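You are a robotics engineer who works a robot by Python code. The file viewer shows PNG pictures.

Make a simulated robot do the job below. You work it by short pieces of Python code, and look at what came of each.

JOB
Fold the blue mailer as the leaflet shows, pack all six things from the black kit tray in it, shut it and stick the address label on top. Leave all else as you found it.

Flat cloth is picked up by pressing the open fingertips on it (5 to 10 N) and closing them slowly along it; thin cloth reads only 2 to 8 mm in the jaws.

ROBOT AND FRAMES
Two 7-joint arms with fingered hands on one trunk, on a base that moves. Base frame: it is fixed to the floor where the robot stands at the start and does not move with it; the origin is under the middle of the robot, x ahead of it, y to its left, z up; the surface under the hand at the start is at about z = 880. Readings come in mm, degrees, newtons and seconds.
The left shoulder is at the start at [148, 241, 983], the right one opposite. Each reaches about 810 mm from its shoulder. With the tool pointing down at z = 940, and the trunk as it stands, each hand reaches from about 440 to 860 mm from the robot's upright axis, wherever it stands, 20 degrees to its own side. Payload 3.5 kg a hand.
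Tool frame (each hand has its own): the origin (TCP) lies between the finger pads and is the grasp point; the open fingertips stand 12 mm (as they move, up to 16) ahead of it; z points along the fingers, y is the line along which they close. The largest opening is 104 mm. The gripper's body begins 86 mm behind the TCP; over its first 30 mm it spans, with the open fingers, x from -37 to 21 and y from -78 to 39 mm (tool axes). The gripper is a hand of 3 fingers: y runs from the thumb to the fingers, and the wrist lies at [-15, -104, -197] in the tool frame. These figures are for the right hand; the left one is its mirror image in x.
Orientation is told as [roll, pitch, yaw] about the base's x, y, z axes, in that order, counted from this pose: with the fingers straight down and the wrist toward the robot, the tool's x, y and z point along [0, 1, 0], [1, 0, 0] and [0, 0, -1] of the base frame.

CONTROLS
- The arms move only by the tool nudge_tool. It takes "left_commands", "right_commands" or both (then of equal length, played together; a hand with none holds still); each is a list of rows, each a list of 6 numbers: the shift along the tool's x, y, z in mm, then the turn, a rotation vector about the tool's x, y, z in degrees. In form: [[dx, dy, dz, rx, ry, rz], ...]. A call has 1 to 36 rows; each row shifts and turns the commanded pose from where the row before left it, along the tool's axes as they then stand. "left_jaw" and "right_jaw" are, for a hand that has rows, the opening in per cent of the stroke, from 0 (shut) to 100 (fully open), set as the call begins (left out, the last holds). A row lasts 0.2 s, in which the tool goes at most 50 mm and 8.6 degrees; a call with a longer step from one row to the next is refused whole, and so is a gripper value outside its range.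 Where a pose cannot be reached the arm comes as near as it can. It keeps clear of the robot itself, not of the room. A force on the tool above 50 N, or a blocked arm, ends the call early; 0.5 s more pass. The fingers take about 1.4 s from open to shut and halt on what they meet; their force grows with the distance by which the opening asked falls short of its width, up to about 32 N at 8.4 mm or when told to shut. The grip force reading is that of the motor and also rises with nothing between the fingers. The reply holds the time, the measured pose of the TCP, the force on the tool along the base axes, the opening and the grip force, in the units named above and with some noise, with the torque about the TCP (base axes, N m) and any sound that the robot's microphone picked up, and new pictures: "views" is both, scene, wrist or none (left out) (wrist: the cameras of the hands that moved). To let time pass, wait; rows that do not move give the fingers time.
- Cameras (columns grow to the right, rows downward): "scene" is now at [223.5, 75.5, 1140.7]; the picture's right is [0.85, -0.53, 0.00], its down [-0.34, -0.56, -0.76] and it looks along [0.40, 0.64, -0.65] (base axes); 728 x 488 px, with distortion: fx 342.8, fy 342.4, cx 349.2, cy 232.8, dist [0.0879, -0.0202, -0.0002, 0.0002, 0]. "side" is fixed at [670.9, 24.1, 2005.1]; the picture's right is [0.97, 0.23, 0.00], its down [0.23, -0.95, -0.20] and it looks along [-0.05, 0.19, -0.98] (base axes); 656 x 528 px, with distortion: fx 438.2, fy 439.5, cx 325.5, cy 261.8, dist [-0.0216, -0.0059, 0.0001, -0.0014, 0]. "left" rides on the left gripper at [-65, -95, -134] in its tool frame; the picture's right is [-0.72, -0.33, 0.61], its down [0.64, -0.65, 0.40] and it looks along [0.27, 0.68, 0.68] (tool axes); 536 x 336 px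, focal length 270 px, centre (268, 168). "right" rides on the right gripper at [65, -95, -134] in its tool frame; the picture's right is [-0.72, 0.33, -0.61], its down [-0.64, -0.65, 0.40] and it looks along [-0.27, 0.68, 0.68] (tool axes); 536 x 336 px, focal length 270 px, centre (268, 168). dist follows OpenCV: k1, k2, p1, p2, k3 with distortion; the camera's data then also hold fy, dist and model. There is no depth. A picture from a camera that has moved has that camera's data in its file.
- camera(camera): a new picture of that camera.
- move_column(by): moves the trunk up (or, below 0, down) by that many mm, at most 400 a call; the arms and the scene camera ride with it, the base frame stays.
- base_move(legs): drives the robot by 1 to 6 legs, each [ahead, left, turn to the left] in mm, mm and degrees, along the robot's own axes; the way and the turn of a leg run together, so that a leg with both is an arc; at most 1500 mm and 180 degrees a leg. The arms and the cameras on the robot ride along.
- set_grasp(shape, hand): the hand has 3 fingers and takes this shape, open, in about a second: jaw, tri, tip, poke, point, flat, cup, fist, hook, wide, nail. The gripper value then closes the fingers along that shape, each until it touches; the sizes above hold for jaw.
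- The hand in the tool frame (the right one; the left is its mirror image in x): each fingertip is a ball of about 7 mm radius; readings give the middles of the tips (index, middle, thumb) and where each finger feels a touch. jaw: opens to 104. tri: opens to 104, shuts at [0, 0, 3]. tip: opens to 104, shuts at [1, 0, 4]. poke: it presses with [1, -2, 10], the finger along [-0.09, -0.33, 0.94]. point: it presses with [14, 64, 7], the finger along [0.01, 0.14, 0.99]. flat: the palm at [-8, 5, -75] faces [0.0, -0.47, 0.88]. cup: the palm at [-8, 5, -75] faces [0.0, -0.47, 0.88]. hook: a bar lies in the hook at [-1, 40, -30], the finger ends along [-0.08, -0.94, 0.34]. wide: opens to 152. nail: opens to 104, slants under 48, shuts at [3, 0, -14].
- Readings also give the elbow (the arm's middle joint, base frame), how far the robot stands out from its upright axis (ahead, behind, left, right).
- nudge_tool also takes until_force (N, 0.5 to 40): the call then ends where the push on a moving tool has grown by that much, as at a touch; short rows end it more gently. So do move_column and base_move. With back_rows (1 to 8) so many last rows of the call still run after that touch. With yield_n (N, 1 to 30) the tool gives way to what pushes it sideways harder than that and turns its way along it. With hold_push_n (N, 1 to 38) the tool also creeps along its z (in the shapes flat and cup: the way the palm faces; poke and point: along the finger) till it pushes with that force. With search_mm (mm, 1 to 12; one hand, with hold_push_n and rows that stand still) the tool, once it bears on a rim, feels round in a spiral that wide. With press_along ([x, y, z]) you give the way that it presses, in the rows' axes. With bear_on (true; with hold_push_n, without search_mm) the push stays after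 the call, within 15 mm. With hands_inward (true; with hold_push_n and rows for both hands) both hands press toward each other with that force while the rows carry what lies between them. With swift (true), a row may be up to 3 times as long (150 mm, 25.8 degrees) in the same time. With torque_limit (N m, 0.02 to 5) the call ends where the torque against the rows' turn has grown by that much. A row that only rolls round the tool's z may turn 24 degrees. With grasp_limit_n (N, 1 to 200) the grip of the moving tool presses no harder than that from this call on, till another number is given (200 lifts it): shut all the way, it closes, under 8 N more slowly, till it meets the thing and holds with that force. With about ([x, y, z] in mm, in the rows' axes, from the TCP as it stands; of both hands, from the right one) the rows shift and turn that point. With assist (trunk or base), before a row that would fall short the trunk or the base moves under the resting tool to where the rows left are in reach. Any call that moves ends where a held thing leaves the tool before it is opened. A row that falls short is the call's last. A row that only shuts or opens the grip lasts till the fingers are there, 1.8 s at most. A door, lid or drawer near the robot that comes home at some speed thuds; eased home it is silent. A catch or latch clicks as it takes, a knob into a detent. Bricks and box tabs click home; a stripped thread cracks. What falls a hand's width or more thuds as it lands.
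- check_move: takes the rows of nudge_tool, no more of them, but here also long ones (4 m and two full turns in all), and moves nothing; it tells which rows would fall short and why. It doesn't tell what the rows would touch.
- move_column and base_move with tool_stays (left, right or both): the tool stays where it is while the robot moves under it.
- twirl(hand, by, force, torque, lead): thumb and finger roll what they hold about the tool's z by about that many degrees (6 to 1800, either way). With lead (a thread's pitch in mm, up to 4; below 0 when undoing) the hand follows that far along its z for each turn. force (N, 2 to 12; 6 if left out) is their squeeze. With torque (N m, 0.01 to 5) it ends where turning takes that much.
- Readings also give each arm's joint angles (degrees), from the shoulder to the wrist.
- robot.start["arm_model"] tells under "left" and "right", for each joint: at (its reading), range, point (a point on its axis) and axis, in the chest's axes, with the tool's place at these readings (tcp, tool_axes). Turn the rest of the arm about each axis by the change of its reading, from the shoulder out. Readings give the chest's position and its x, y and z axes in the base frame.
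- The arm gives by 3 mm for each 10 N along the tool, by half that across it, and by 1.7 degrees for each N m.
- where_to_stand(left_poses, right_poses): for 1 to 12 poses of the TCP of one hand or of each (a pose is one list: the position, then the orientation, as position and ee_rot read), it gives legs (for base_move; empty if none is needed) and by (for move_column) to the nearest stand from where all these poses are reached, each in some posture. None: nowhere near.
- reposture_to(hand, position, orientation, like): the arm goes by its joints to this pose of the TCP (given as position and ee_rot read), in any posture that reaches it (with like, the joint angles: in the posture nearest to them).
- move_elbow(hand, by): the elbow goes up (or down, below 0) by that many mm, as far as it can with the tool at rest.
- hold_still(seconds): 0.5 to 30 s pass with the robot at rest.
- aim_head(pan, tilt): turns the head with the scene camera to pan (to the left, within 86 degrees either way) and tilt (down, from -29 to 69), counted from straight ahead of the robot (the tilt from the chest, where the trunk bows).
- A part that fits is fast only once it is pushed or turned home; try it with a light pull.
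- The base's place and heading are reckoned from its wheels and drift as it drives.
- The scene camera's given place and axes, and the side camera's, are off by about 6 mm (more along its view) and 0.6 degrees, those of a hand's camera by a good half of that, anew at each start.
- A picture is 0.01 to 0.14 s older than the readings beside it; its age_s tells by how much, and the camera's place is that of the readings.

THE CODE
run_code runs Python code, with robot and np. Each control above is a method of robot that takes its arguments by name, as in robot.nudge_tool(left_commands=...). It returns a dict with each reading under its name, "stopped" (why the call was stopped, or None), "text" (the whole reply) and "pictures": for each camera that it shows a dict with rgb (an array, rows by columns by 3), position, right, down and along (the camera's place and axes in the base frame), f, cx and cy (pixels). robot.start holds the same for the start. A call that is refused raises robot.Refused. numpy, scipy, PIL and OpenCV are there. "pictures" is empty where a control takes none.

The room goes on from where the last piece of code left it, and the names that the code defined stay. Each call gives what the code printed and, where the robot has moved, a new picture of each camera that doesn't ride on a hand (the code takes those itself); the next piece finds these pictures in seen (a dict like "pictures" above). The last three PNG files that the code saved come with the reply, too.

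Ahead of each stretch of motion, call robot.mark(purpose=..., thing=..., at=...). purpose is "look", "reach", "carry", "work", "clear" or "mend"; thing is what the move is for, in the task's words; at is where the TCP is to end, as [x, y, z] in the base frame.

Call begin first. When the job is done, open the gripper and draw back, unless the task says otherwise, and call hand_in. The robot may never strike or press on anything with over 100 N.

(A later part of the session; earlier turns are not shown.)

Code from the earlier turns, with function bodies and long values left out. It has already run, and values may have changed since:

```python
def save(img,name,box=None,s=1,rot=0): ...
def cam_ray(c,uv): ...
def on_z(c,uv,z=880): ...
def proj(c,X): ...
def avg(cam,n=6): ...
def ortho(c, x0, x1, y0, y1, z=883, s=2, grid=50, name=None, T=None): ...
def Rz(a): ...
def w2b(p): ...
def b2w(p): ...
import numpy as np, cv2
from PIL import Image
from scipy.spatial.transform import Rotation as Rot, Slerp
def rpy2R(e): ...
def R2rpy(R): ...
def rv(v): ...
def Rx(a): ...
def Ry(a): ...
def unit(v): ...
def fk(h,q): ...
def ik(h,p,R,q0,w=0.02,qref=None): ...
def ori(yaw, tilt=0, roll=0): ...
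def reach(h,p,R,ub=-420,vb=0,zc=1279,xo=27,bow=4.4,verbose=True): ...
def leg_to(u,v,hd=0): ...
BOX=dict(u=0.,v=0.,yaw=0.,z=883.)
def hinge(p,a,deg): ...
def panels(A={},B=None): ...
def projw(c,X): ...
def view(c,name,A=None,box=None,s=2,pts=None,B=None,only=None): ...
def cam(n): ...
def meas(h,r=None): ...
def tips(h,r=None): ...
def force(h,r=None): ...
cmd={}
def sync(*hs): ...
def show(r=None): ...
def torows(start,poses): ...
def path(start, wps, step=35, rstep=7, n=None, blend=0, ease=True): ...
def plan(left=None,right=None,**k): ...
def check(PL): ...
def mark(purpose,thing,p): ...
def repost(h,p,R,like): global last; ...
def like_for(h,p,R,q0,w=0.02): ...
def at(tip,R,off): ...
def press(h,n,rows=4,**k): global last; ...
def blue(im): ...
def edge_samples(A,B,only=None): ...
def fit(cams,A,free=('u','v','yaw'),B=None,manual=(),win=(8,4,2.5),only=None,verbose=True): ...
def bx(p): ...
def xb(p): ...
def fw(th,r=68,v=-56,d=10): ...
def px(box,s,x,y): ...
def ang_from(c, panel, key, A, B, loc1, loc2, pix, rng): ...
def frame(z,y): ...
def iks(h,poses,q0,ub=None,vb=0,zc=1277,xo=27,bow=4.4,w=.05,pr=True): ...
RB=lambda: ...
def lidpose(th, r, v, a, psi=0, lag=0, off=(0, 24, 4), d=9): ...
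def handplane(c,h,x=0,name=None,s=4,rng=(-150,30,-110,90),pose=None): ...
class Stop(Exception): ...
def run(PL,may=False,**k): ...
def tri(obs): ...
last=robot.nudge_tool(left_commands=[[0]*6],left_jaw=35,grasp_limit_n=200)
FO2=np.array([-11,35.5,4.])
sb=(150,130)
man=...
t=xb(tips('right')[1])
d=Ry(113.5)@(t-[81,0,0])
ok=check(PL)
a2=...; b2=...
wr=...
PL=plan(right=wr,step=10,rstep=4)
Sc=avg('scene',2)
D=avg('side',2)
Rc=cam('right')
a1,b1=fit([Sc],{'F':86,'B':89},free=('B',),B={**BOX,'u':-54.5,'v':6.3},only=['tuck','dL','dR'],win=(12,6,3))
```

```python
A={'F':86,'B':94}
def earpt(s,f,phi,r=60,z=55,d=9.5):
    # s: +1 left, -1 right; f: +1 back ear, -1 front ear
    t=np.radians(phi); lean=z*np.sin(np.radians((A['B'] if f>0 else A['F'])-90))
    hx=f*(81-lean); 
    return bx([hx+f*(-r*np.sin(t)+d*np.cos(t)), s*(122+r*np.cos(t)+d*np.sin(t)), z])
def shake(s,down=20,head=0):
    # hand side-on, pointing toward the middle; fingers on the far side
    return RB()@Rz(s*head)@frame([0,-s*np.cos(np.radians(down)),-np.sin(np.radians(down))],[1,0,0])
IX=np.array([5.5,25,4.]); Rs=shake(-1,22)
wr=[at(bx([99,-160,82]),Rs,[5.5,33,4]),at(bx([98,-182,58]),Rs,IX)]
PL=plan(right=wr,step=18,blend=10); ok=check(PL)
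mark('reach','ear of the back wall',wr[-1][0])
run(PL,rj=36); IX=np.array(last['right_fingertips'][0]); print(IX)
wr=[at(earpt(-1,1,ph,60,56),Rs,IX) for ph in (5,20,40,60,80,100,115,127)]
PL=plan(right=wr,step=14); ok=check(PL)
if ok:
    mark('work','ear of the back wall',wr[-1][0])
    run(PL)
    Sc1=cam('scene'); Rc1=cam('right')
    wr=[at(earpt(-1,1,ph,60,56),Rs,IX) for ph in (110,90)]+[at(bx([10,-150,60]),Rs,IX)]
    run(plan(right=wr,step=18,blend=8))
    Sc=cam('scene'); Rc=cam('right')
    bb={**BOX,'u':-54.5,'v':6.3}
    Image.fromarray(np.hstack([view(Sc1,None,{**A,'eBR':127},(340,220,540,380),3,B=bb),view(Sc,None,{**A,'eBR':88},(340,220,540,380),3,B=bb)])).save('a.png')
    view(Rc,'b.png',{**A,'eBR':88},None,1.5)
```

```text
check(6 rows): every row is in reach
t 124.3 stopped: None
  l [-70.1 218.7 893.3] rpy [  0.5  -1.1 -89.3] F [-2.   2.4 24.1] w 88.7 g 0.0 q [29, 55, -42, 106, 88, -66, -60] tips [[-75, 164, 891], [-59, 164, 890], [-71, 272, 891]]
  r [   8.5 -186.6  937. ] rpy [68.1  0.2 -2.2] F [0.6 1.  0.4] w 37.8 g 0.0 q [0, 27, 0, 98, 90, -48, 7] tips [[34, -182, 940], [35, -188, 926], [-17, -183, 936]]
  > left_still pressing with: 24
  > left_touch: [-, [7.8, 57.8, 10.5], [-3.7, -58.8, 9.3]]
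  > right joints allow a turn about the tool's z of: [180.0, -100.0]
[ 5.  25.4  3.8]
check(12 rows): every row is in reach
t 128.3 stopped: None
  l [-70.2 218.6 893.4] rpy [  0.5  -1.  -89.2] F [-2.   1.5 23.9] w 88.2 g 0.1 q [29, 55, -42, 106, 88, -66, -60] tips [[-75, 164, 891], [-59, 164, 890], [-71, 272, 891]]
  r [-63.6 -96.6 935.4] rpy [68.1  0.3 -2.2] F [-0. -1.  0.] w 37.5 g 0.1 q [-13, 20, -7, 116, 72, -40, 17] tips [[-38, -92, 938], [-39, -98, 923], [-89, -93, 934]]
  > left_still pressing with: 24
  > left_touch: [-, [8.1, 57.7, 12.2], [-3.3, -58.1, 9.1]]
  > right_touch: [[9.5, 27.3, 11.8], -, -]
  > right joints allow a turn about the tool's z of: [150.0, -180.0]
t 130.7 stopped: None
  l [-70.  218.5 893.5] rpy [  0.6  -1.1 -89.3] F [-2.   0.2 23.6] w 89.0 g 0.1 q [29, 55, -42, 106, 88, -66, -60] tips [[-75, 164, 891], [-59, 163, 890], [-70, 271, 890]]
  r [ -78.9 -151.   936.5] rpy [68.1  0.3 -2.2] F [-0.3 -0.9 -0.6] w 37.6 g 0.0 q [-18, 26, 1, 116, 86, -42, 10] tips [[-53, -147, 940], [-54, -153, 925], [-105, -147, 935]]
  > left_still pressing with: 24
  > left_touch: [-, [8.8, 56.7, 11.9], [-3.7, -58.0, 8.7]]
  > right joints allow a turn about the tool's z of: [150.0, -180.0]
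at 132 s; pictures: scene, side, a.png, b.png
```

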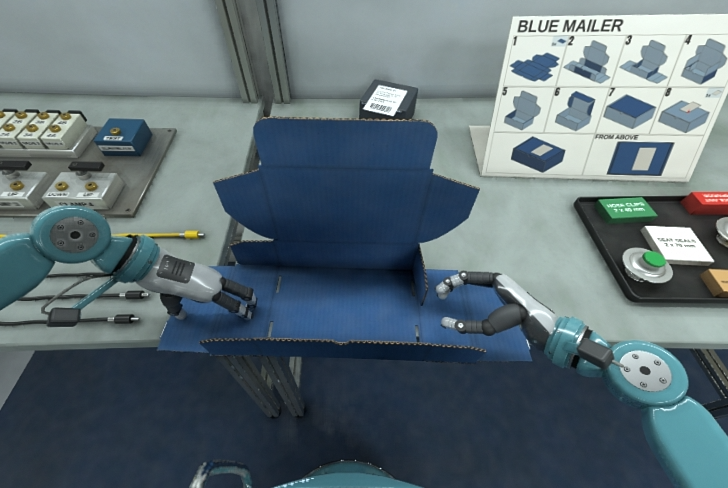

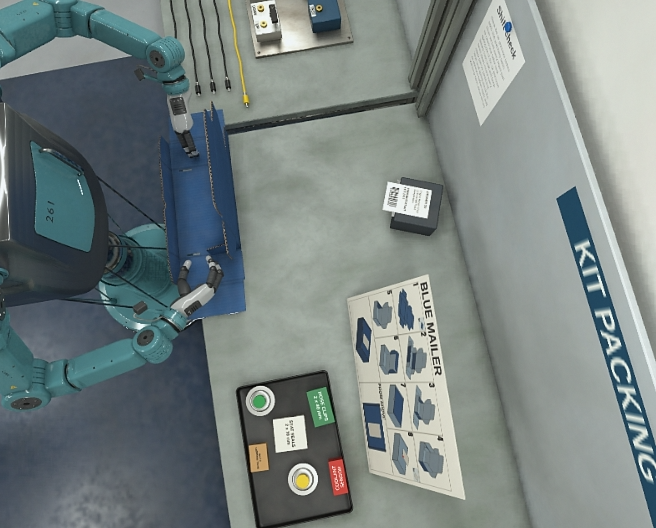

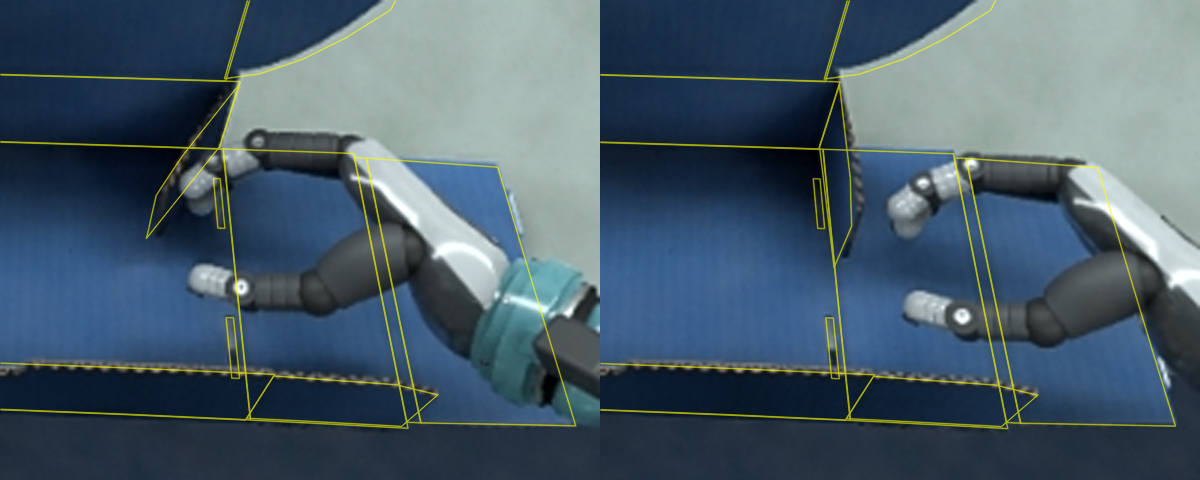

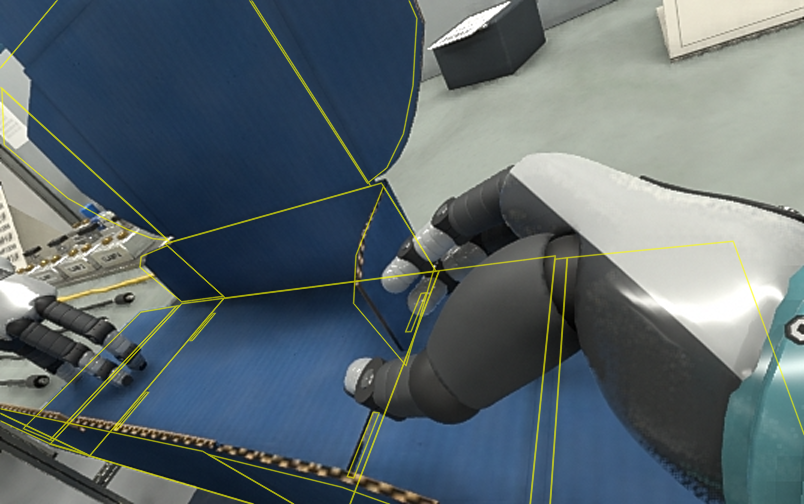

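```python
A.update(B=89.5,eBR=83)
TB=np.array([0,-17.,3])
def shake(s,down=20,head=0):
    return RB()@Rz(s*head)@frame([0,-s*np.cos(np.radians(down)),-np.sin(np.radians(down))],[1,0,0])
w1=[at(bx([-48,-214,55]),Rs,TB),at(bx([-101,-217,53]),Rs,TB),at(bx([-101,-182,52]),Rs,TB)]
w2=[at(earpt(-1,-1,ph,r,52),shake(-1,22,hd),TB) for ph,r,hd in ((8,58,0),(25,58,3),(45,56,8),(65,55,14),(85,54,20),(102,54,24),(118,55,25),(131,56,25))]
PL=plan(right=w1+w2,step=15,blend=8); ok=check(PL)
iks('right',w1+w2[::2],last['right_joint angles']);
if ok:
    mark('reach','ear of the front wall',w1[-1][0])
    run(plan(right=w1,step=22,blend=12),rj=20,quiet=True); TB=np.array(last['right_fingertips'][2]); print(TB)
    w2=[at(earpt(-1,-1,ph,r,52),shake(-1,22,hd),TB) for ph,r,hd in ((8,58,0),(25,58,3),(45,56,8),(65,55,14),(85,54,20),(102,54,24),(118,55,25),(131,56,25))]
    mark('work','ear of the front wall',w2[-1][0])
    run(plan(right=w2,step=14))
    Sc1=cam('scene')
    wr=[at(earpt(-1,-1,ph,55,52),shake(-1,22,22),TB) for ph in (112,92)]+[at(bx([-38,-158,58]),shake(-1,22,18),TB)]
    run(plan(right=wr,step=18,blend=8))
    Sc=cam('scene'); Rc=cam('right')
    bb={**BOX,'u':-54.5,'v':6.3}
    Image.fromarray(np.hstack([view(Sc1,None,{**A,'eFR':127},(340,220,540,380),3,B=bb),view(Sc,None,{**A,'eFR':86},(340,220,540,380),3,B=bb)])).save('a.png')
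    view(Rc,'b.png',{**A,'eFR':86},None,1.5)
```

```text
check(22 rows): every row is in reach
[-22  28  11 113  98 -49   1] 0.0 elbow [-483 -391 1030] wrist [-204 -396  999]
[-33  25  16 118 101 -51  -5] 0.0 elbow [-532 -378 1046] wrist [-257 -397  997]
[-32  23  11 121  94 -47  -2] 0.0 elbow [-533 -365 1040] wrist [-256 -362  996]
[-29  23  10 120  93 -47   0] 0.0 elbow [-519 -368 1033] wrist [-241 -362  996]
[-26  18   8 121  81 -41   9] 0.0 elbow [-511 -342 1018] wrist [-232 -336  996]
[-27   2   6 125  60 -38  17] 0.1 elbow [-523 -258 1006] wrist [-244 -276  996]
[-29  -8   2 126  50 -35  17] 0.0 elbow [-533 -204 1013] wrist [-255 -230  996]
[  0.8 -18.3   3. ]
t 137.7 stopped: None
  l [-69.4 219.1 893.8] rpy [  0.5  -1.  -89.5] F [-0.7  0.8 23.9] w 87.8 g 0.1 q [29, 55, -42, 106, 88, -66, -61] tips [[-74, 165, 891], [-59, 164, 891], [-73, 271, 891]]
  r [-82.9 -99.  936.1] rpy [ 68.1   0.3 -26.8] F [-0.2 -1.8  0.9] w 18.9 g 0.1 q [-30, 4, -7, 127, 37, -25, 36] tips [[-64, -102, 940], [-68, -107, 924], [-98, -88, 936]]
  > left_still pressing with: 24
  > left_touch: [-, [8.2, 57.3, 12.6], [-4.8, -57.5, 9.2]]
  > right_touch: [-, [-8.8, 31.8, 1.4], [0.6, -35.0, -13.1]]
  > right joints allow a turn about the tool's z of: [10.0, -290.0]
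t 140.3 stopped: None
  l [-69.2 219.3 893.9] rpy [  0.7  -1.2 -89.4] F [-0.3  1.2 23.7] w 88.2 g 0.0 q [29, 55, -42, 106, 88, -66, -61] tips [[-74, 165, 892], [-58, 164, 891], [-72, 271, 891]]
  r [ -85.  -165.   941.9] rpy [ 68.    0.4 -20. ] F [-0.2  0.1 -0.5] w 18.9 g 0.1 q [-29, 31, -5, 125, 55, -17, 42] tips [[-65, -166, 946], [-69, -171, 930], [-101, -156, 942]]
  > left_still pressing with: 24
  > left_touch: [-, [7.4, 56.8, 11.9], [-4.6, -58.1, 9.6]]
  > right joints allow a turn about the tool's z of: [140.0, -310.0]
at 142 s; pictures: scene, side, a.png, b.png
```

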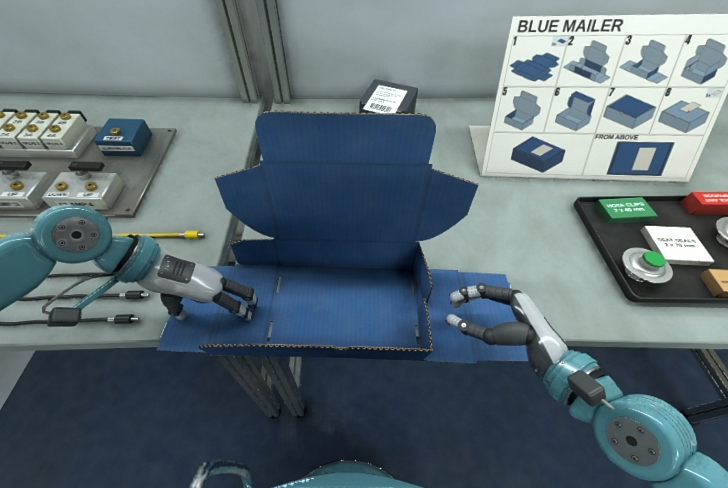

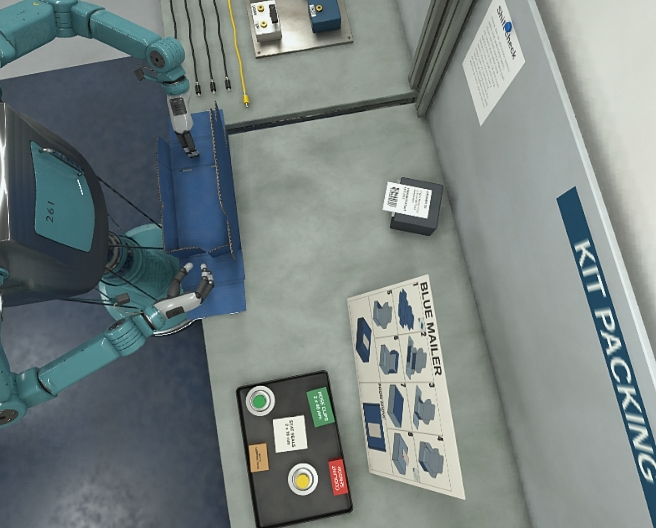

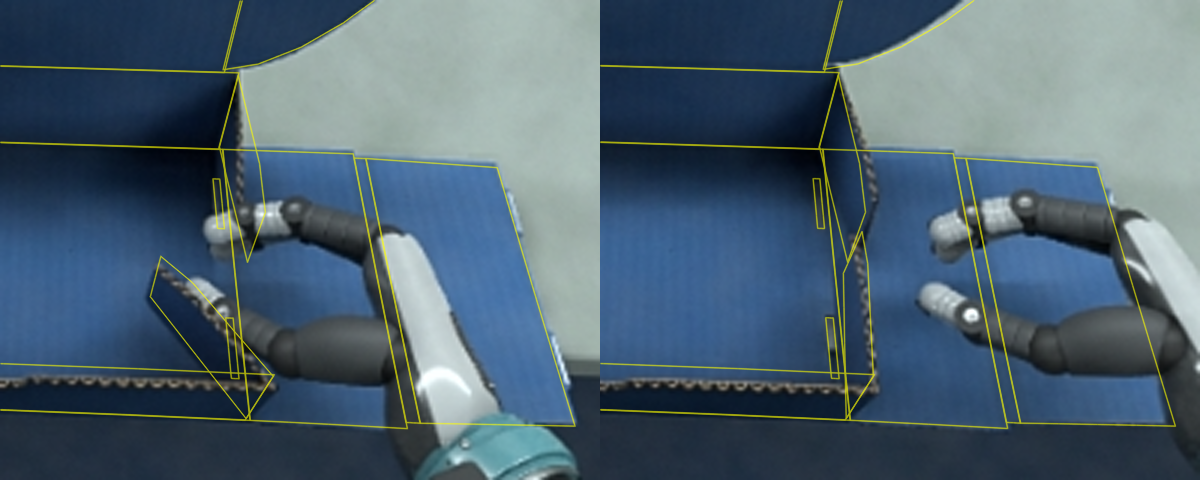

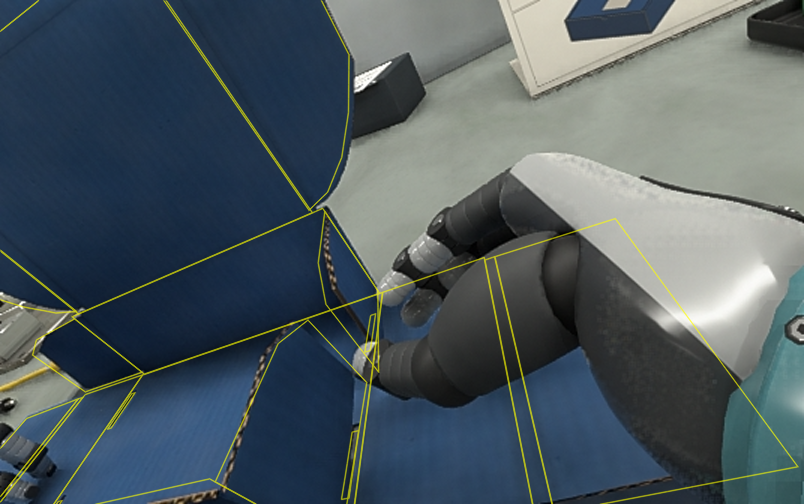

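```python
A.update(B=87.5,F=81,eBR=77,eFR=82)
p0,R0_=cmd['right']; Rh=RB()@ori(90,0)
wr=[(p0+[0,-10,35],Rot.from_rotvec(Rot.from_matrix(Rh@R0_.T).as_rotvec()*.3).as_matrix()@R0_),(bx([-12,-125,122]),Rot.from_rotvec(Rot.from_matrix(Rh@R0_.T).as_rotvec()*.8).as_matrix()@R0_),(bx([-5,-72,112]),Rh),(bx([-3,-68,24]),Rh)]
PL=plan(right=wr,step=28,rstep=7.5,blend=14); ok=check(PL)
iks('right',PL['right'][::4],last['right_joint angles']);
if ok:
    mark('reach','bottom panel of the mailer',bx([-3,-68,11]))
    run(PL,rj=52,quiet=True)
    run(plan(right=[(bx([-3,-68,5]),Rh)],n=5,ease=False),until_force=8,quiet=True)
    press('right',22,rows=4)
```

```text
check(23 rows): every row is in reach
[-27  35  -7 125  56 -16  41] 0.0 elbow [-496 -413 1050] wrist [-239 -310 1006]
[-19  47  -5 125  84 -27   7] 0.2 elbow [-447 -461 1075] wrist [-193 -348 1050]
[ -2  51 -12 124  88 -43  -6] 0.0 elbow [-385 -474 1082] wrist [-140 -340 1096]
[ 18  48 -23 122  84 -61 -14] 0.0 elbow [-314 -460 1081] wrist [ -93 -300 1145]
[ 37  38 -37 119  77 -77 -22] 0.0 elbow [-238 -416 1082] wrist [ -61 -224 1183]
[ 39  31 -48 112  68 -78 -31] 0.0 elbow [-220 -380 1069] wrist [ -50 -170 1143]
t 153.5 stopped: None
  l [-69.8 218.5 894.2] rpy [  0.6  -1.1 -89. ] F [-0.8  1.1 22.3] w 87.5 g 0.0 q [29, 55, -42, 106, 88, -66, -60] tips [[-74, 164, 892], [-58, 163, 892], [-72, 271, 891]]
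  r [-63.9 -62.  894.7] rpy [ 0.2 -0.1 88.2] F [-0.6 -2.2 22.1] w 54.0 g 0.0 q [106, 20, -146, 106, -15, 4, 97] tips [[-69, -28, 891], [-52, -28, 891], [-64, -98, 892]]
  > left_mean force: [-1.54, 0.38, 23.09]
  > left_still pressing with: 24
  > left_touch: [-, [7.9, 56.7, 12.4], [-4.1, -58.8, 8.8]]
  > right_mean force: [-0.52, -1.09, 18.53]
  > right_still pressing with: 22
  > right_touch: [[10.1, 34.9, 11.5], [-9.9, 33.3, 12.0], [4.4, -39.6, 11.9]]
  > right joints allow a turn about the tool's z of: [170.0, -290.0]
at 154 s; pictures: scene, side
```

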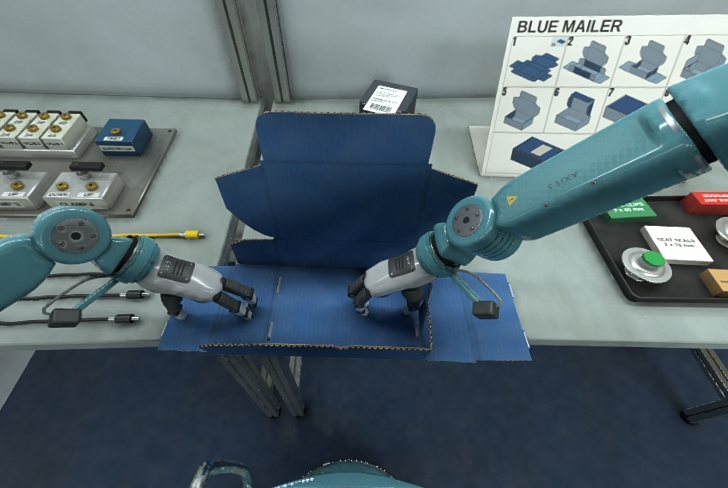

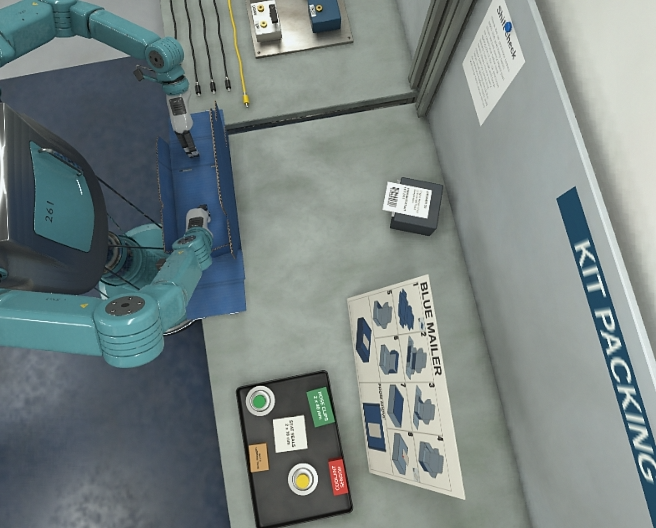

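```python
def mid(Ra,Rb,t): return Rot.from_rotvec(Rot.from_matrix(Rb@Ra.T).as_rotvec()*t).as_matrix()@Ra
sync('left'); p0,R0_=cmd['left']; Ls=shake(1,22); IXL=np.array([-5.,25.4,3.8])
w1=[(p0+[0,3,30],R0_),(bx([20,240,68]),mid(R0_,Ls,.6)),at(bx([100,228,58]),Ls,IXL),at(bx([99,184,57]),Ls,IXL)]
w2=[at(earpt(1,1,ph,60,56),Ls,IXL) for ph in (5,20,40,60,80,100,120,138)]
PL=plan(left=w1+w2,step=25,rstep=7.5,blend=10); ok=check(PL)
iks('left',w1+w2[::3],last['left_joint angles']);
if ok:
    mark('reach','ear of the back wall',w1[-1][0])
    PL=plan(left=w1,step=26,rstep=7.5,blend=12)
    run({'left':PL['left'][:2]},quiet=True); run({'left':PL['left'][2:]},lj=36,quiet=True)
    mark('work','ear of the back wall',w2[-1][0])
    run(plan(left=w2,step=14))
    Sc1=cam('scene')
    wr=[at(earpt(1,1,ph,60,56),Ls,IXL) for ph in (115,92)]+[at(bx([10,155,58]),Ls,IXL)]
    run(plan(left=wr,step=18,blend=8),quiet=True)
    Sc=cam('scene'); Lc=cam('left')
    bb={**BOX,'u':-54.5,'v':6.3}
    Image.fromarray(np.hstack([view(Sc1,None,{**A,'eBL':133},(160,220,360,380),3,B=bb),view(Sc,None,{**A,'eBL':90},(160,220,360,380),3,B=bb)])).save('a.png')
    view(Lc,'b.png',{**A,'eBL':90},None,1.5)
```

```text
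check(27 rows): every row is in reach
[ 31  57 -40 109  90 -68 -57] 0.0 elbow [-295  480 1127] wrist [ -59  330 1120]
[ 18  56 -25  90 120 -59 -36] 0.0 elbow [-325  479 1110] wrist [ -53  438 1060]
[ 13  50 -25  85 129 -40 -14] 0.0 elbow [-337  460 1081] wrist [-71 427 998]
[ 14  48 -30  90 125 -32  -9] 0.0 elbow [-333  454 1076] wrist [-74 383 997]
[ 12  49 -29  92 125 -31 -10] 0.0 elbow [-342  457 1077] wrist [-85 382 996]
[  1  53 -28 104 125 -23 -10] 0.0 elbow [-379  471 1086] wrist [-137  362  996]
[ 11  54 -46 110 117  -9  -1] 0.1 elbow [-352  470 1090] wrist [-149  302  996]
t 165.3 stopped: None
  l [-42.5  93.6 935. ] rpy [-68.    0.1  -1.8] F [-0.2  1.7  1. ] w 37.0 g 0.0 q [18, 54, -54, 110, 112, -5, 7] tips [[-16, 87, 939], [-17, 94, 923], [-70, 92, 933]]
  r [-63.5 -61.7 895. ] rpy [ 0.3  0.1 88.2] F [-2.  -1.4 21.2] w 54.1 g 0.1 q [106, 20, -146, 106, -14, 4, 97] tips [[-68, -28, 892], [-52, -28, 891], [-65, -97, 892]]
  > left_touch: [-, [8.7, 44.8, -2.2], -]
  > right_still pressing with: 22
  > right_touch: [[9.8, 35.9, 12.3], [-8.8, 32.6, 11.4], [4.5, -39.3, 12.4]]
  > left joints allow a turn about the tool's z of: [0.0, 0.0]
at 167 s; pictures: scene, side, a.png, b.png
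```

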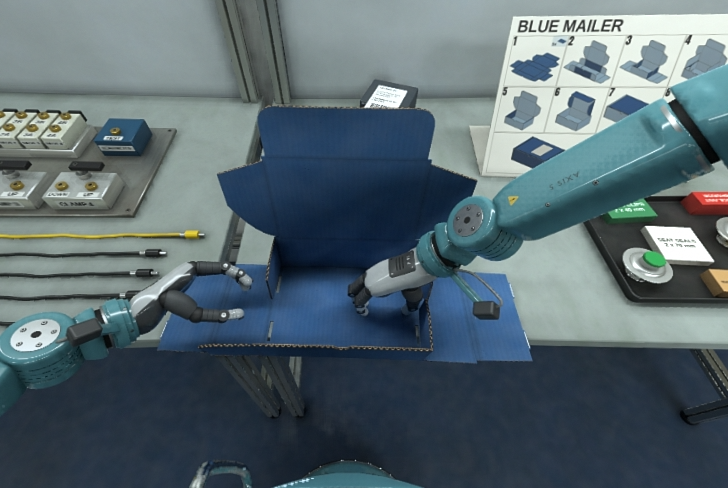

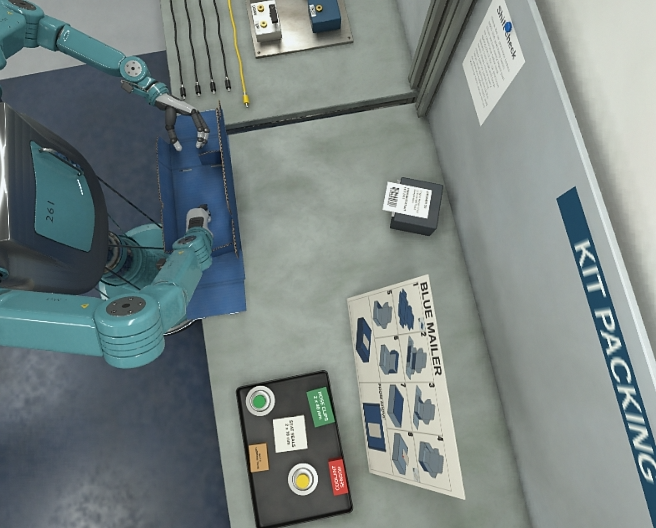

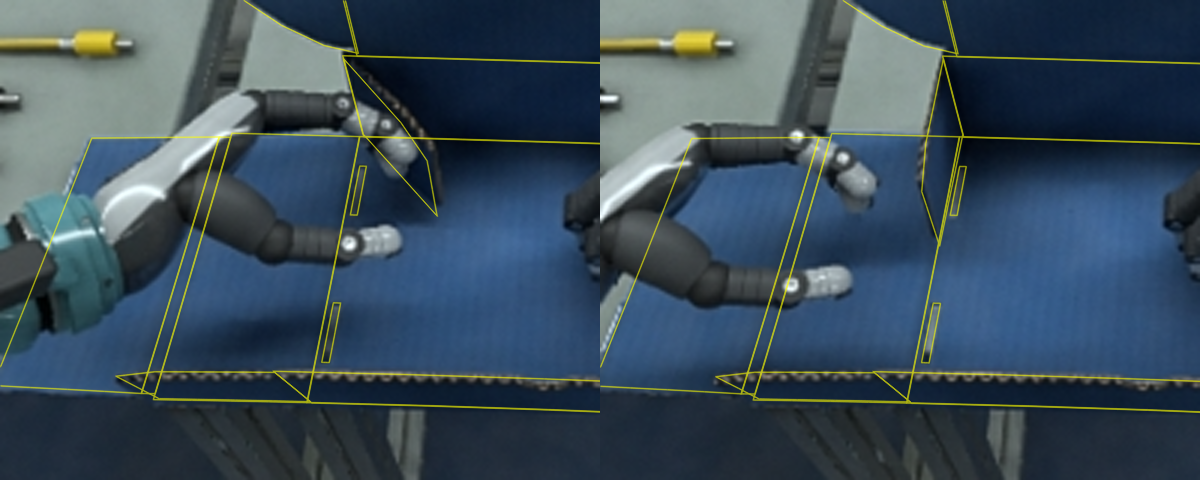

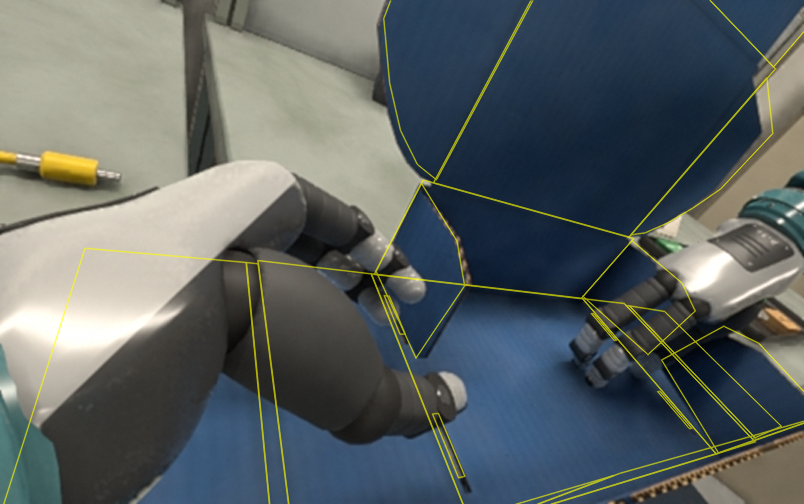

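```python
A.update(B=85.5,eBL=90)
TBL=np.array([-0.8,-18.3,3])
print(np.round(last['left_joint angles']))
w1=[at(bx([-48,214,56]),shake(1,34),TBL),at(bx([-103,218,53]),shake(1,42),TBL),at(bx([-103,182,52]),shake(1,45),TBL)]
w2=[at(earpt(1,-1,ph,r,50),shake(1,48,hd),TBL) for ph,r,hd in ((8,58,0),(25,58,0),(45,56,2),(65,55,6),(85,54,10),(102,54,13),(120,55,15),(135,56,15))]
PL=plan(left=w1+w2,step=18,blend=8); ok=check(PL)
qs=iks('left',w1+w2[::2]+w2[-1:],last['left_joint angles']);
if ok and max(q[5] for q in qs)<-15:
    mark('reach','ear of the front wall',w1[-1][0])
    run(plan(left=w1,step=22,blend=12),lj=20,quiet=True)
    mark('work','ear of the front wall',w2[-1][0])
    run(plan(left=w2,step=14))
    Sc1=cam('scene')
    wr=[at(earpt(1,-1,ph,55,50),shake(1,48,15),TBL) for ph in (112,92)]+[at(bx([-45,160,56]),shake(1,48,15),TBL)]
    run(plan(left=wr,step=18,blend=8))
    Sc=cam('scene'); Lc=cam('left')
    Image.fromarray(np.hstack([view(Sc1,None,{**A,'eFL':133},(160,220,360,380),3,B=bb),view(Sc,None,{**A,'eFL':90},(160,220,360,380),3,B=bb)])).save('a.png')
    view(Lc,'b.png',{**A,'eFL':90},None,1.5)
```

```text
[ -5.  56. -26. 110. 126. -20. -12.]
check(19 rows): every row is in reach
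[-11  70 -22 115 125 -15 -11] 0.0 elbow [-397  518 1162] wrist [-177  398 1038]
[-37  81  -8 127 124   0 -13] 0.2 elbow [-403  536 1223] wrist [-232  388 1059]
[  7  83 -54 133 162  13 -51] 0.9 elbow [-373  535 1218] wrist [-234  346 1065]
[ 50  82 -96 133 162  17 -48] 1.0 elbow [-345  533 1228] wrist [-222  337 1071]
[  73   75 -118  130  162   22  -41] 0.3 elbow [-302  524 1230] wrist [-192  320 1071]
[  77   65 -123  132  162   40  -32] 0.1 elbow [-256  503 1220] wrist [-193  274 1072]
[  81   54 -130  134  162   56  -23] 0.2 elbow [-207  471 1216] wrist [-205  231 1072]
[  82   50 -133  135  162   60  -21] 0.1 elbow [-190  456 1217] wrist [-212  218 1072]
at 167 s; pictures: scene, side
```

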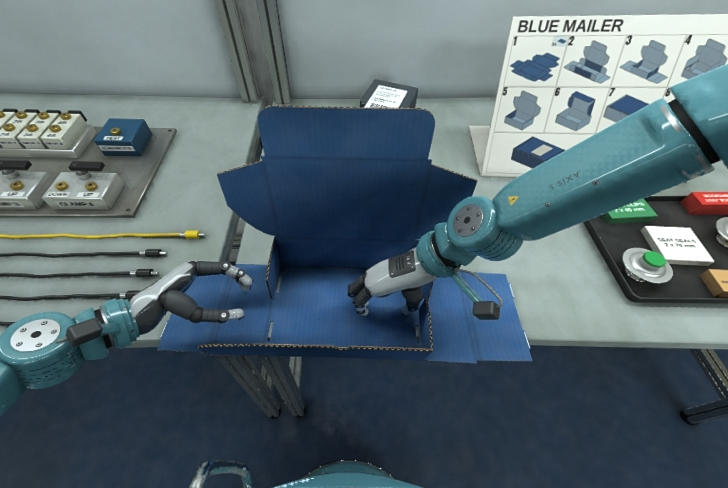

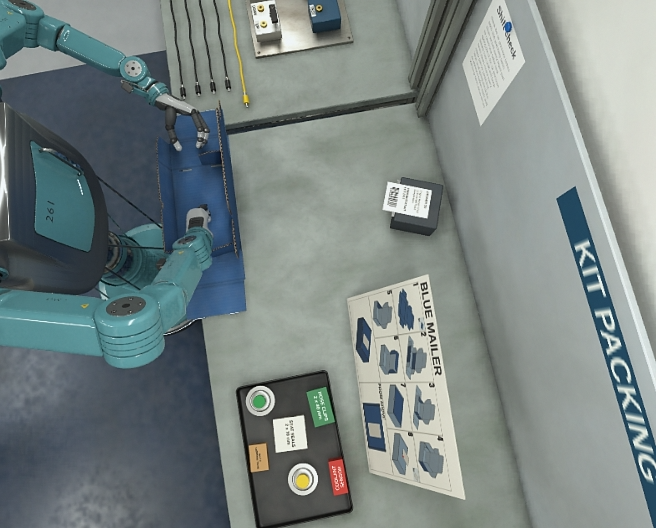

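```python
print(b2w(last['left_elbow']))
mark('reach','ear of the front wall',w1[-1][0])
last=robot.move_elbow(hand='left',by=-90); show(); print(b2w(last['left_elbow']))
w1=[at(bx([-48,214,56]),shake(1,28),TBL),at(bx([-103,218,53]),shake(1,32),TBL),at(bx([-103,182,52]),shake(1,34),TBL)]
w2=[at(earpt(1,-1,ph,r,50),shake(1,36,hd),TBL) for ph,r,hd in ((8,58,0),(25,58,0),(45,56,3),(65,55,8),(85,54,14),(102,54,18),(120,55,19),(135,56,19))]
PL=plan(left=w1+w2,step=18,blend=8); ok=check(PL)
qs=iks('left',w1+w2[::2]+w2[-1:],last['left_joint angles']);
if ok and max(q[5] for q in qs)<-15:
    run(plan(left=w1,step=22,blend=12),lj=20,quiet=True)
    mark('work','ear of the front wall',w2[-1][0])
    run(plan(left=w2,step=14))
    Sc1=cam('scene')
    wr=[at(earpt(1,-1,ph,55,50),shake(1,36,18),TBL) for ph in (112,92)]+[at(bx([-45,160,56]),shake(1,36,18),TBL)]
    run(plan(left=wr,step=18,blend=8))
    Sc=cam('scene'); Lc=cam('left')
    Image.fromarray(np.hstack([view(Sc1,None,{**A,'eFL':133},(160,220,360,380),3,B=bb),view(Sc,None,{**A,'eFL':90},(160,220,360,380),3,B=bb)])).save('a.png')
    view(Lc,'b.png',{**A,'eFL':90},None,1.5)
```

```text
[-394.81762808  480.54744881 1095.5       ]
t 168.3 stopped: None
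  l [-66.8 165.7 939.7] rpy [-67.9   0.1  -2.1] F [-0.3  0.1  0.3] w 37.0 g 0.1 q [-12, 24, 5, 110, 89, -54, 5] tips [[-41, 158, 944], [-42, 166, 928], [-95, 164, 938]]
  r [-63.2 -63.5 894. ] rpy [ 0.2 -0.1 87.9] F [-1.6  0.8 20.7] w 55.0 g 0.1 q [106, 20, -146, 106, -14, 4, 97] tips [[-68, -28, 890], [-51, -30, 890], [-65, -99, 891]]
  > right_still pressing with: 22
  > right_touch: [[9.5, 37.0, 12.2], [-10.8, 33.8, 12.7], [3.9, -38.9, 12.1]]
[-442.07229412  362.49256099 1006.5       ]
check(18 rows): every row is in reach
[-16  29  12 110  92 -57   3] 0.0 elbow [-456  390 1026] wrist [-176  407 1020]
[-28  28  18 119  91 -56   0] 0.0 elbow [-510  387 1044] wrist [-231  407 1029]
[-28  25  13 125  81 -54   6] 0.0 elbow [-512  373 1037] wrist [-233  368 1034]
[-25  26  12 124  77 -55   9] 0.0 elbow [-499  374 1032] wrist [-220  362 1038]
[-18  23   8 122  69 -54  15] 0.0 elbow [-474  361 1015] wrist [-195  344 1038]
[-19  10   5 127  49 -53  25] 0.0 elbow [-484  295  997] wrist [-207  291 1038]
[-21   1   1 130  36 -52  28] 0.0 elbow [-498  243  996] wrist [-221  247 1038]
[-23  -1  -1 131  34 -51  27] 0.0 elbow [-505  232  999] wrist [-228  233 1038]
t 173.0 stopped: None
  l [-79.8 104.5 934.4] rpy [-54.1   0.3  17.1] F [0.6 1.5 0.6] w 21.4 g 0.0 q [-22, 12, -8, 132, 28, -44, 44] tips [[-60, 103, 937], [-64, 113, 923], [-95, 96, 933]]
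  r [-63.5 -63.6 893.9] rpy [ 0.3 -0.1 88. ] F [-1.9 -2.  22.1] w 54.9 g 0.1 q [106, 20, -146, 106, -14, 4, 97] tips [[-68, -30, 891], [-52, -29, 890], [-65, -99, 891]]
  > left_touch: [-, -, [-2.1, -35.5, -13.2]]
  > right_still pressing with: 22
  > right_touch: [[10.0, 37.4, 12.2], [-9.1, 33.7, 11.7], [4.0, -38.8, 10.9]]
  > left joints allow a turn about the tool's z of: [310.0, -20.0]
t 174.6 stopped: None
  l [-78.4 174.4 940.4] rpy [-54.    0.1  16.5] F [1.  0.9 1.3] w 20.1 g 0.1 q [-24, 26, 2, 131, 45, -40, 42] tips [[-60, 173, 943], [-63, 183, 929], [-94, 167, 938]]
  r [-63.2 -63.5 894. ] rpy [ 0.1 -0.4 87.9] F [-2.  -1.1 22. ] w 53.8 g 0.0 q [106, 20, -145, 106, -15, 4, 97] tips [[-68, -30, 891], [-50, -30, 890], [-65, -99, 891]]
  > right_still pressing with: 22
  > right_touch: [-, [-8.9, 33.4, 12.0], [4.2, -39.6, 10.9]]
  > left joints allow a turn about the tool's z of: [20.0, -120.0]
at 175 s; pictures: scene, side, a.png, b.png
```

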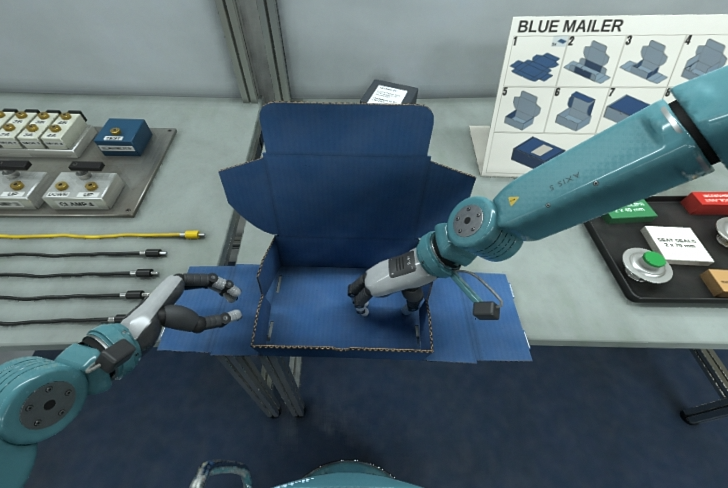

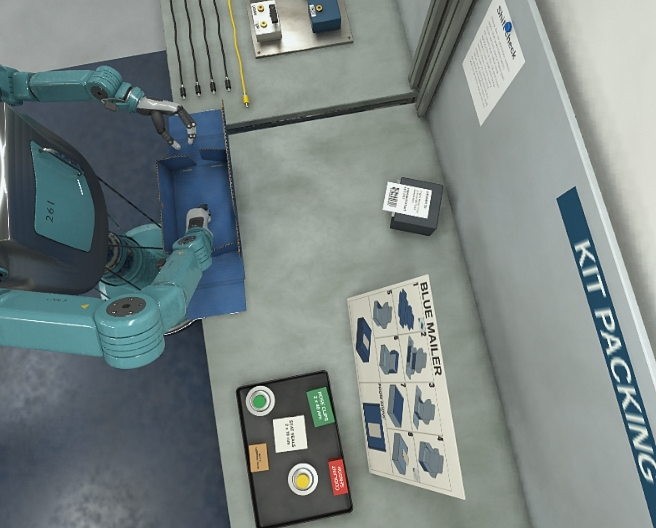

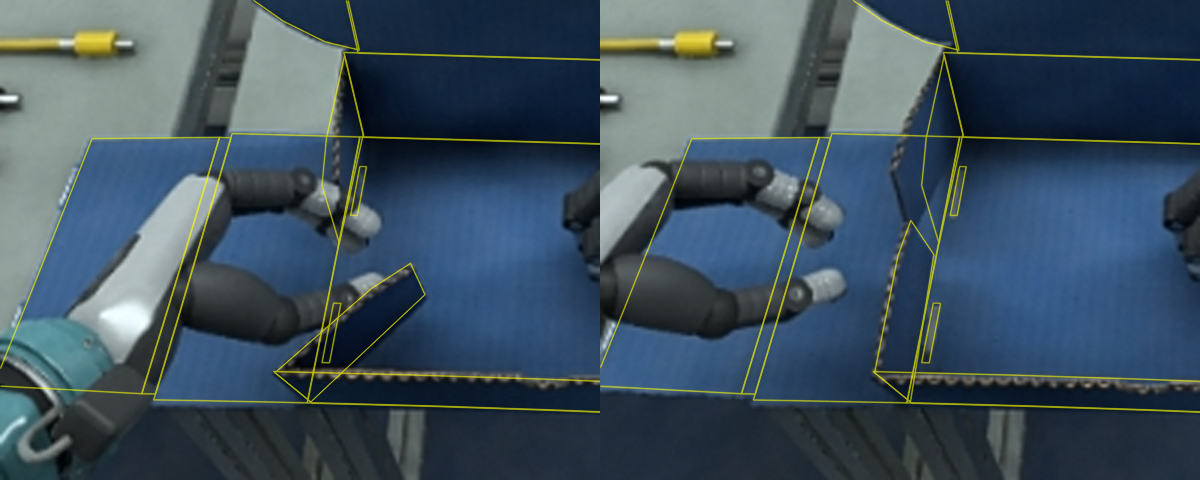

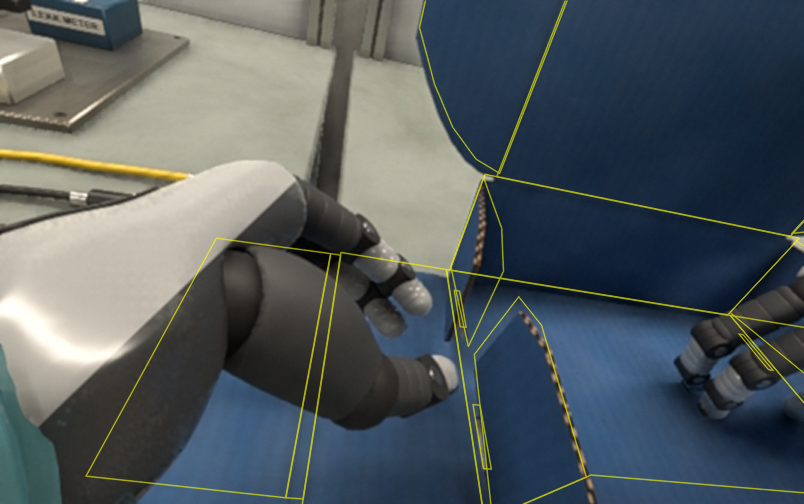

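```python
A.update(B=84,F=80,eBL=77,eFL=86)
T60=np.array([0,-39.,2.5])
def sidept(s,S,r=70,u=-66,d=10):
    t=np.radians(S); return bx([u,s*(124.5+r*np.cos(t)+d*np.sin(t)),r*np.sin(t)-d*np.cos(t)])
Ra=RB()@ori(-38,50)
w1=[at(bx([-88,205,50]),mid(cmd['left'][1],Ra,.5),[0,-28,3]),at(bx([-112,216,15]),Ra,T60),at(bx([-104,211,-16]),Ra,T60),at(bx([-84,201,-17]),Ra,T60)]
w2=[at(bx([-72,196,-13]),Ra,T60)]+[at(sidept(1,S,70,-66),Ra,T60) for S in (8,22,38,54,70)]
PL=plan(left=w1+w2,step=18,blend=8); ok=check(PL)
qs=iks('left',w1+w2[::2]+w2[-1:],last['left_joint angles']);
if ok and max(q[5] for q in qs)<-10:
    mark('reach','left side wall of the mailer',w1[-1][0])
    run(plan(left=w1,step=20,rstep=7,blend=8),lj=60,quiet=True)
    mark('work','left side wall of the mailer',w2[-1][0])
    run(plan(left=w2,step=11))
    Sc=cam('scene'); Lc=cam('left')
    view(Sc,'a.png',{**A,'SL':70},(140,190,400,380),3,B=bb)
    view(Lc,'b.png',{**A,'SL':70},None,1.5)
```

```text
check(23 rows): every row is in reach
[-40  52  -1 129  34   2  33] 0.1 elbow [-505  473 1125] wrist [-274  350 1025]
[-41  53  -8 120  13  26  15] 0.0 elbow [-506  475 1129] wrist [-300  361  977]
[-34  50 -15 113  11  28  16] 0.0 elbow [-495  464 1106] wrist [-292  356  946]
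[-29  49 -18 112  10  25  17] 0.0 elbow [-481  459 1093] wrist [-273  345  945]
[-26  49 -19 113  10  23  17] 0.0 elbow [-473  458 1088] wrist [-261  339  949]
[-28  51 -16 119  12  18  18] 0.0 elbow [-473  466 1097] wrist [-255  336  979]
[-29  50 -14 127  12  10  18] 0.0 elbow [-478  465 1098] wrist [-256  317 1013]
[-28  48 -15 131  12   6  17] 0.0 elbow [-478  458 1090] wrist [-256  301 1024]
at 175 s; pictures: scene, side
```

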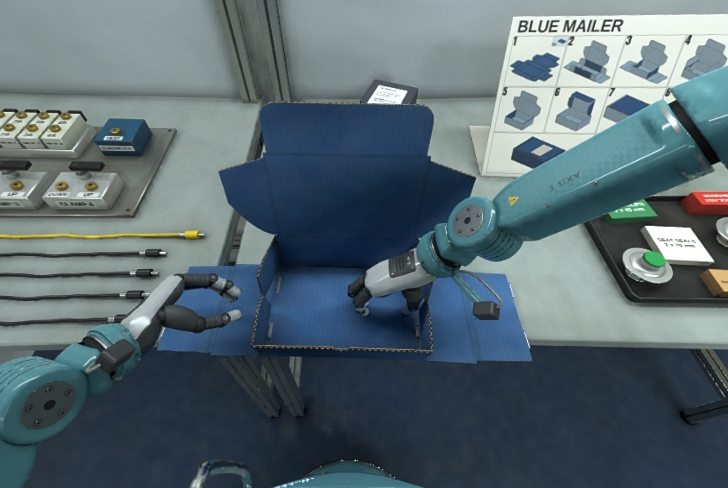

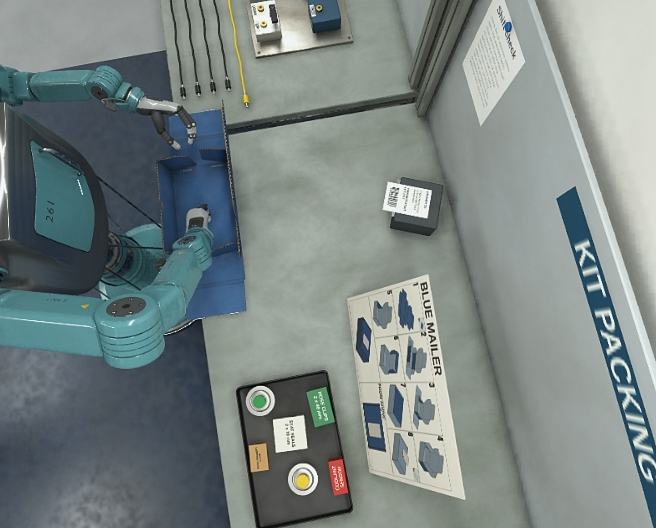

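```python
mark('reach','left side wall of the mailer',w1[-1][0])
run(plan(left=w1,step=20,rstep=7,blend=8),lj=60)
mark('work','left side wall of the mailer',w2[-1][0])
run(plan(left=w2,step=11))
Sc=cam('scene'); Lc=cam('left')
view(Sc,'a.png',{**A,'SL':70},(140,190,400,380),3,B=bb)
view(Lc,'b.png',{**A,'SL':70},None,1.5)
```

```text
t 178.2 stopped: None
  l [-114.4  193.7  897.2] rpy [ -0.3 -49.7 -39.7] F [-0.4  0.1 -0.4] w 63.0 g 0.1 q [-26, 54, -24, 112, 25, 26, 4] tips [[-97, 171, 924], [-86, 185, 924], [-133, 209, 865]]
  r [-63.3 -63.4 894.3] rpy [ 0.1 -0.3 87.9] F [-2.5  0.3 22.4] w 54.4 g 0.1 q [106, 20, -146, 106, -15, 4, 97] tips [[-68, -30, 891], [-50, -30, 890], [-65, -98, 891]]
  > right_still pressing with: 22
  > right_touch: [-, [-9.7, 32.1, 13.0], [3.4, -38.6, 12.4]]
  > left joints allow a turn about the tool's z of: [210.0, -60.0]
t 181.0 stopped: None
  l [-98.  151.3 974.8] rpy [ -0.2 -49.8 -39.8] F [ 0.3  2.2 -2.6] w 60.7 g 0.1 q [-27, 50, -16, 130, 28, 7, 2] tips [[-81, 128, 1001], [-70, 142, 1002], [-115, 166, 943]]
  r [-61.2 -63.2 894.7] rpy [-0.1 -0.2 87.7] F [-0.4 -1.1 21.7] w 54.3 g 0.0 q [106, 20, -146, 106, -14, 4, 97] tips [[-66, -30, 892], [-48, -30, 891], [-63, -98, 891]]
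  > left_touch: [-, -, [-4.2, -33.4, 3.7]]
  > right_still pressing with: 22
  > right_touch: [-, [-8.6, 32.2, 12.5], [4.2, -38.6, 11.2]]
  > left joints allow a turn about the tool's z of: [190.0, -50.0]
at 181 s; pictures: scene, side, a.png, b.png
```

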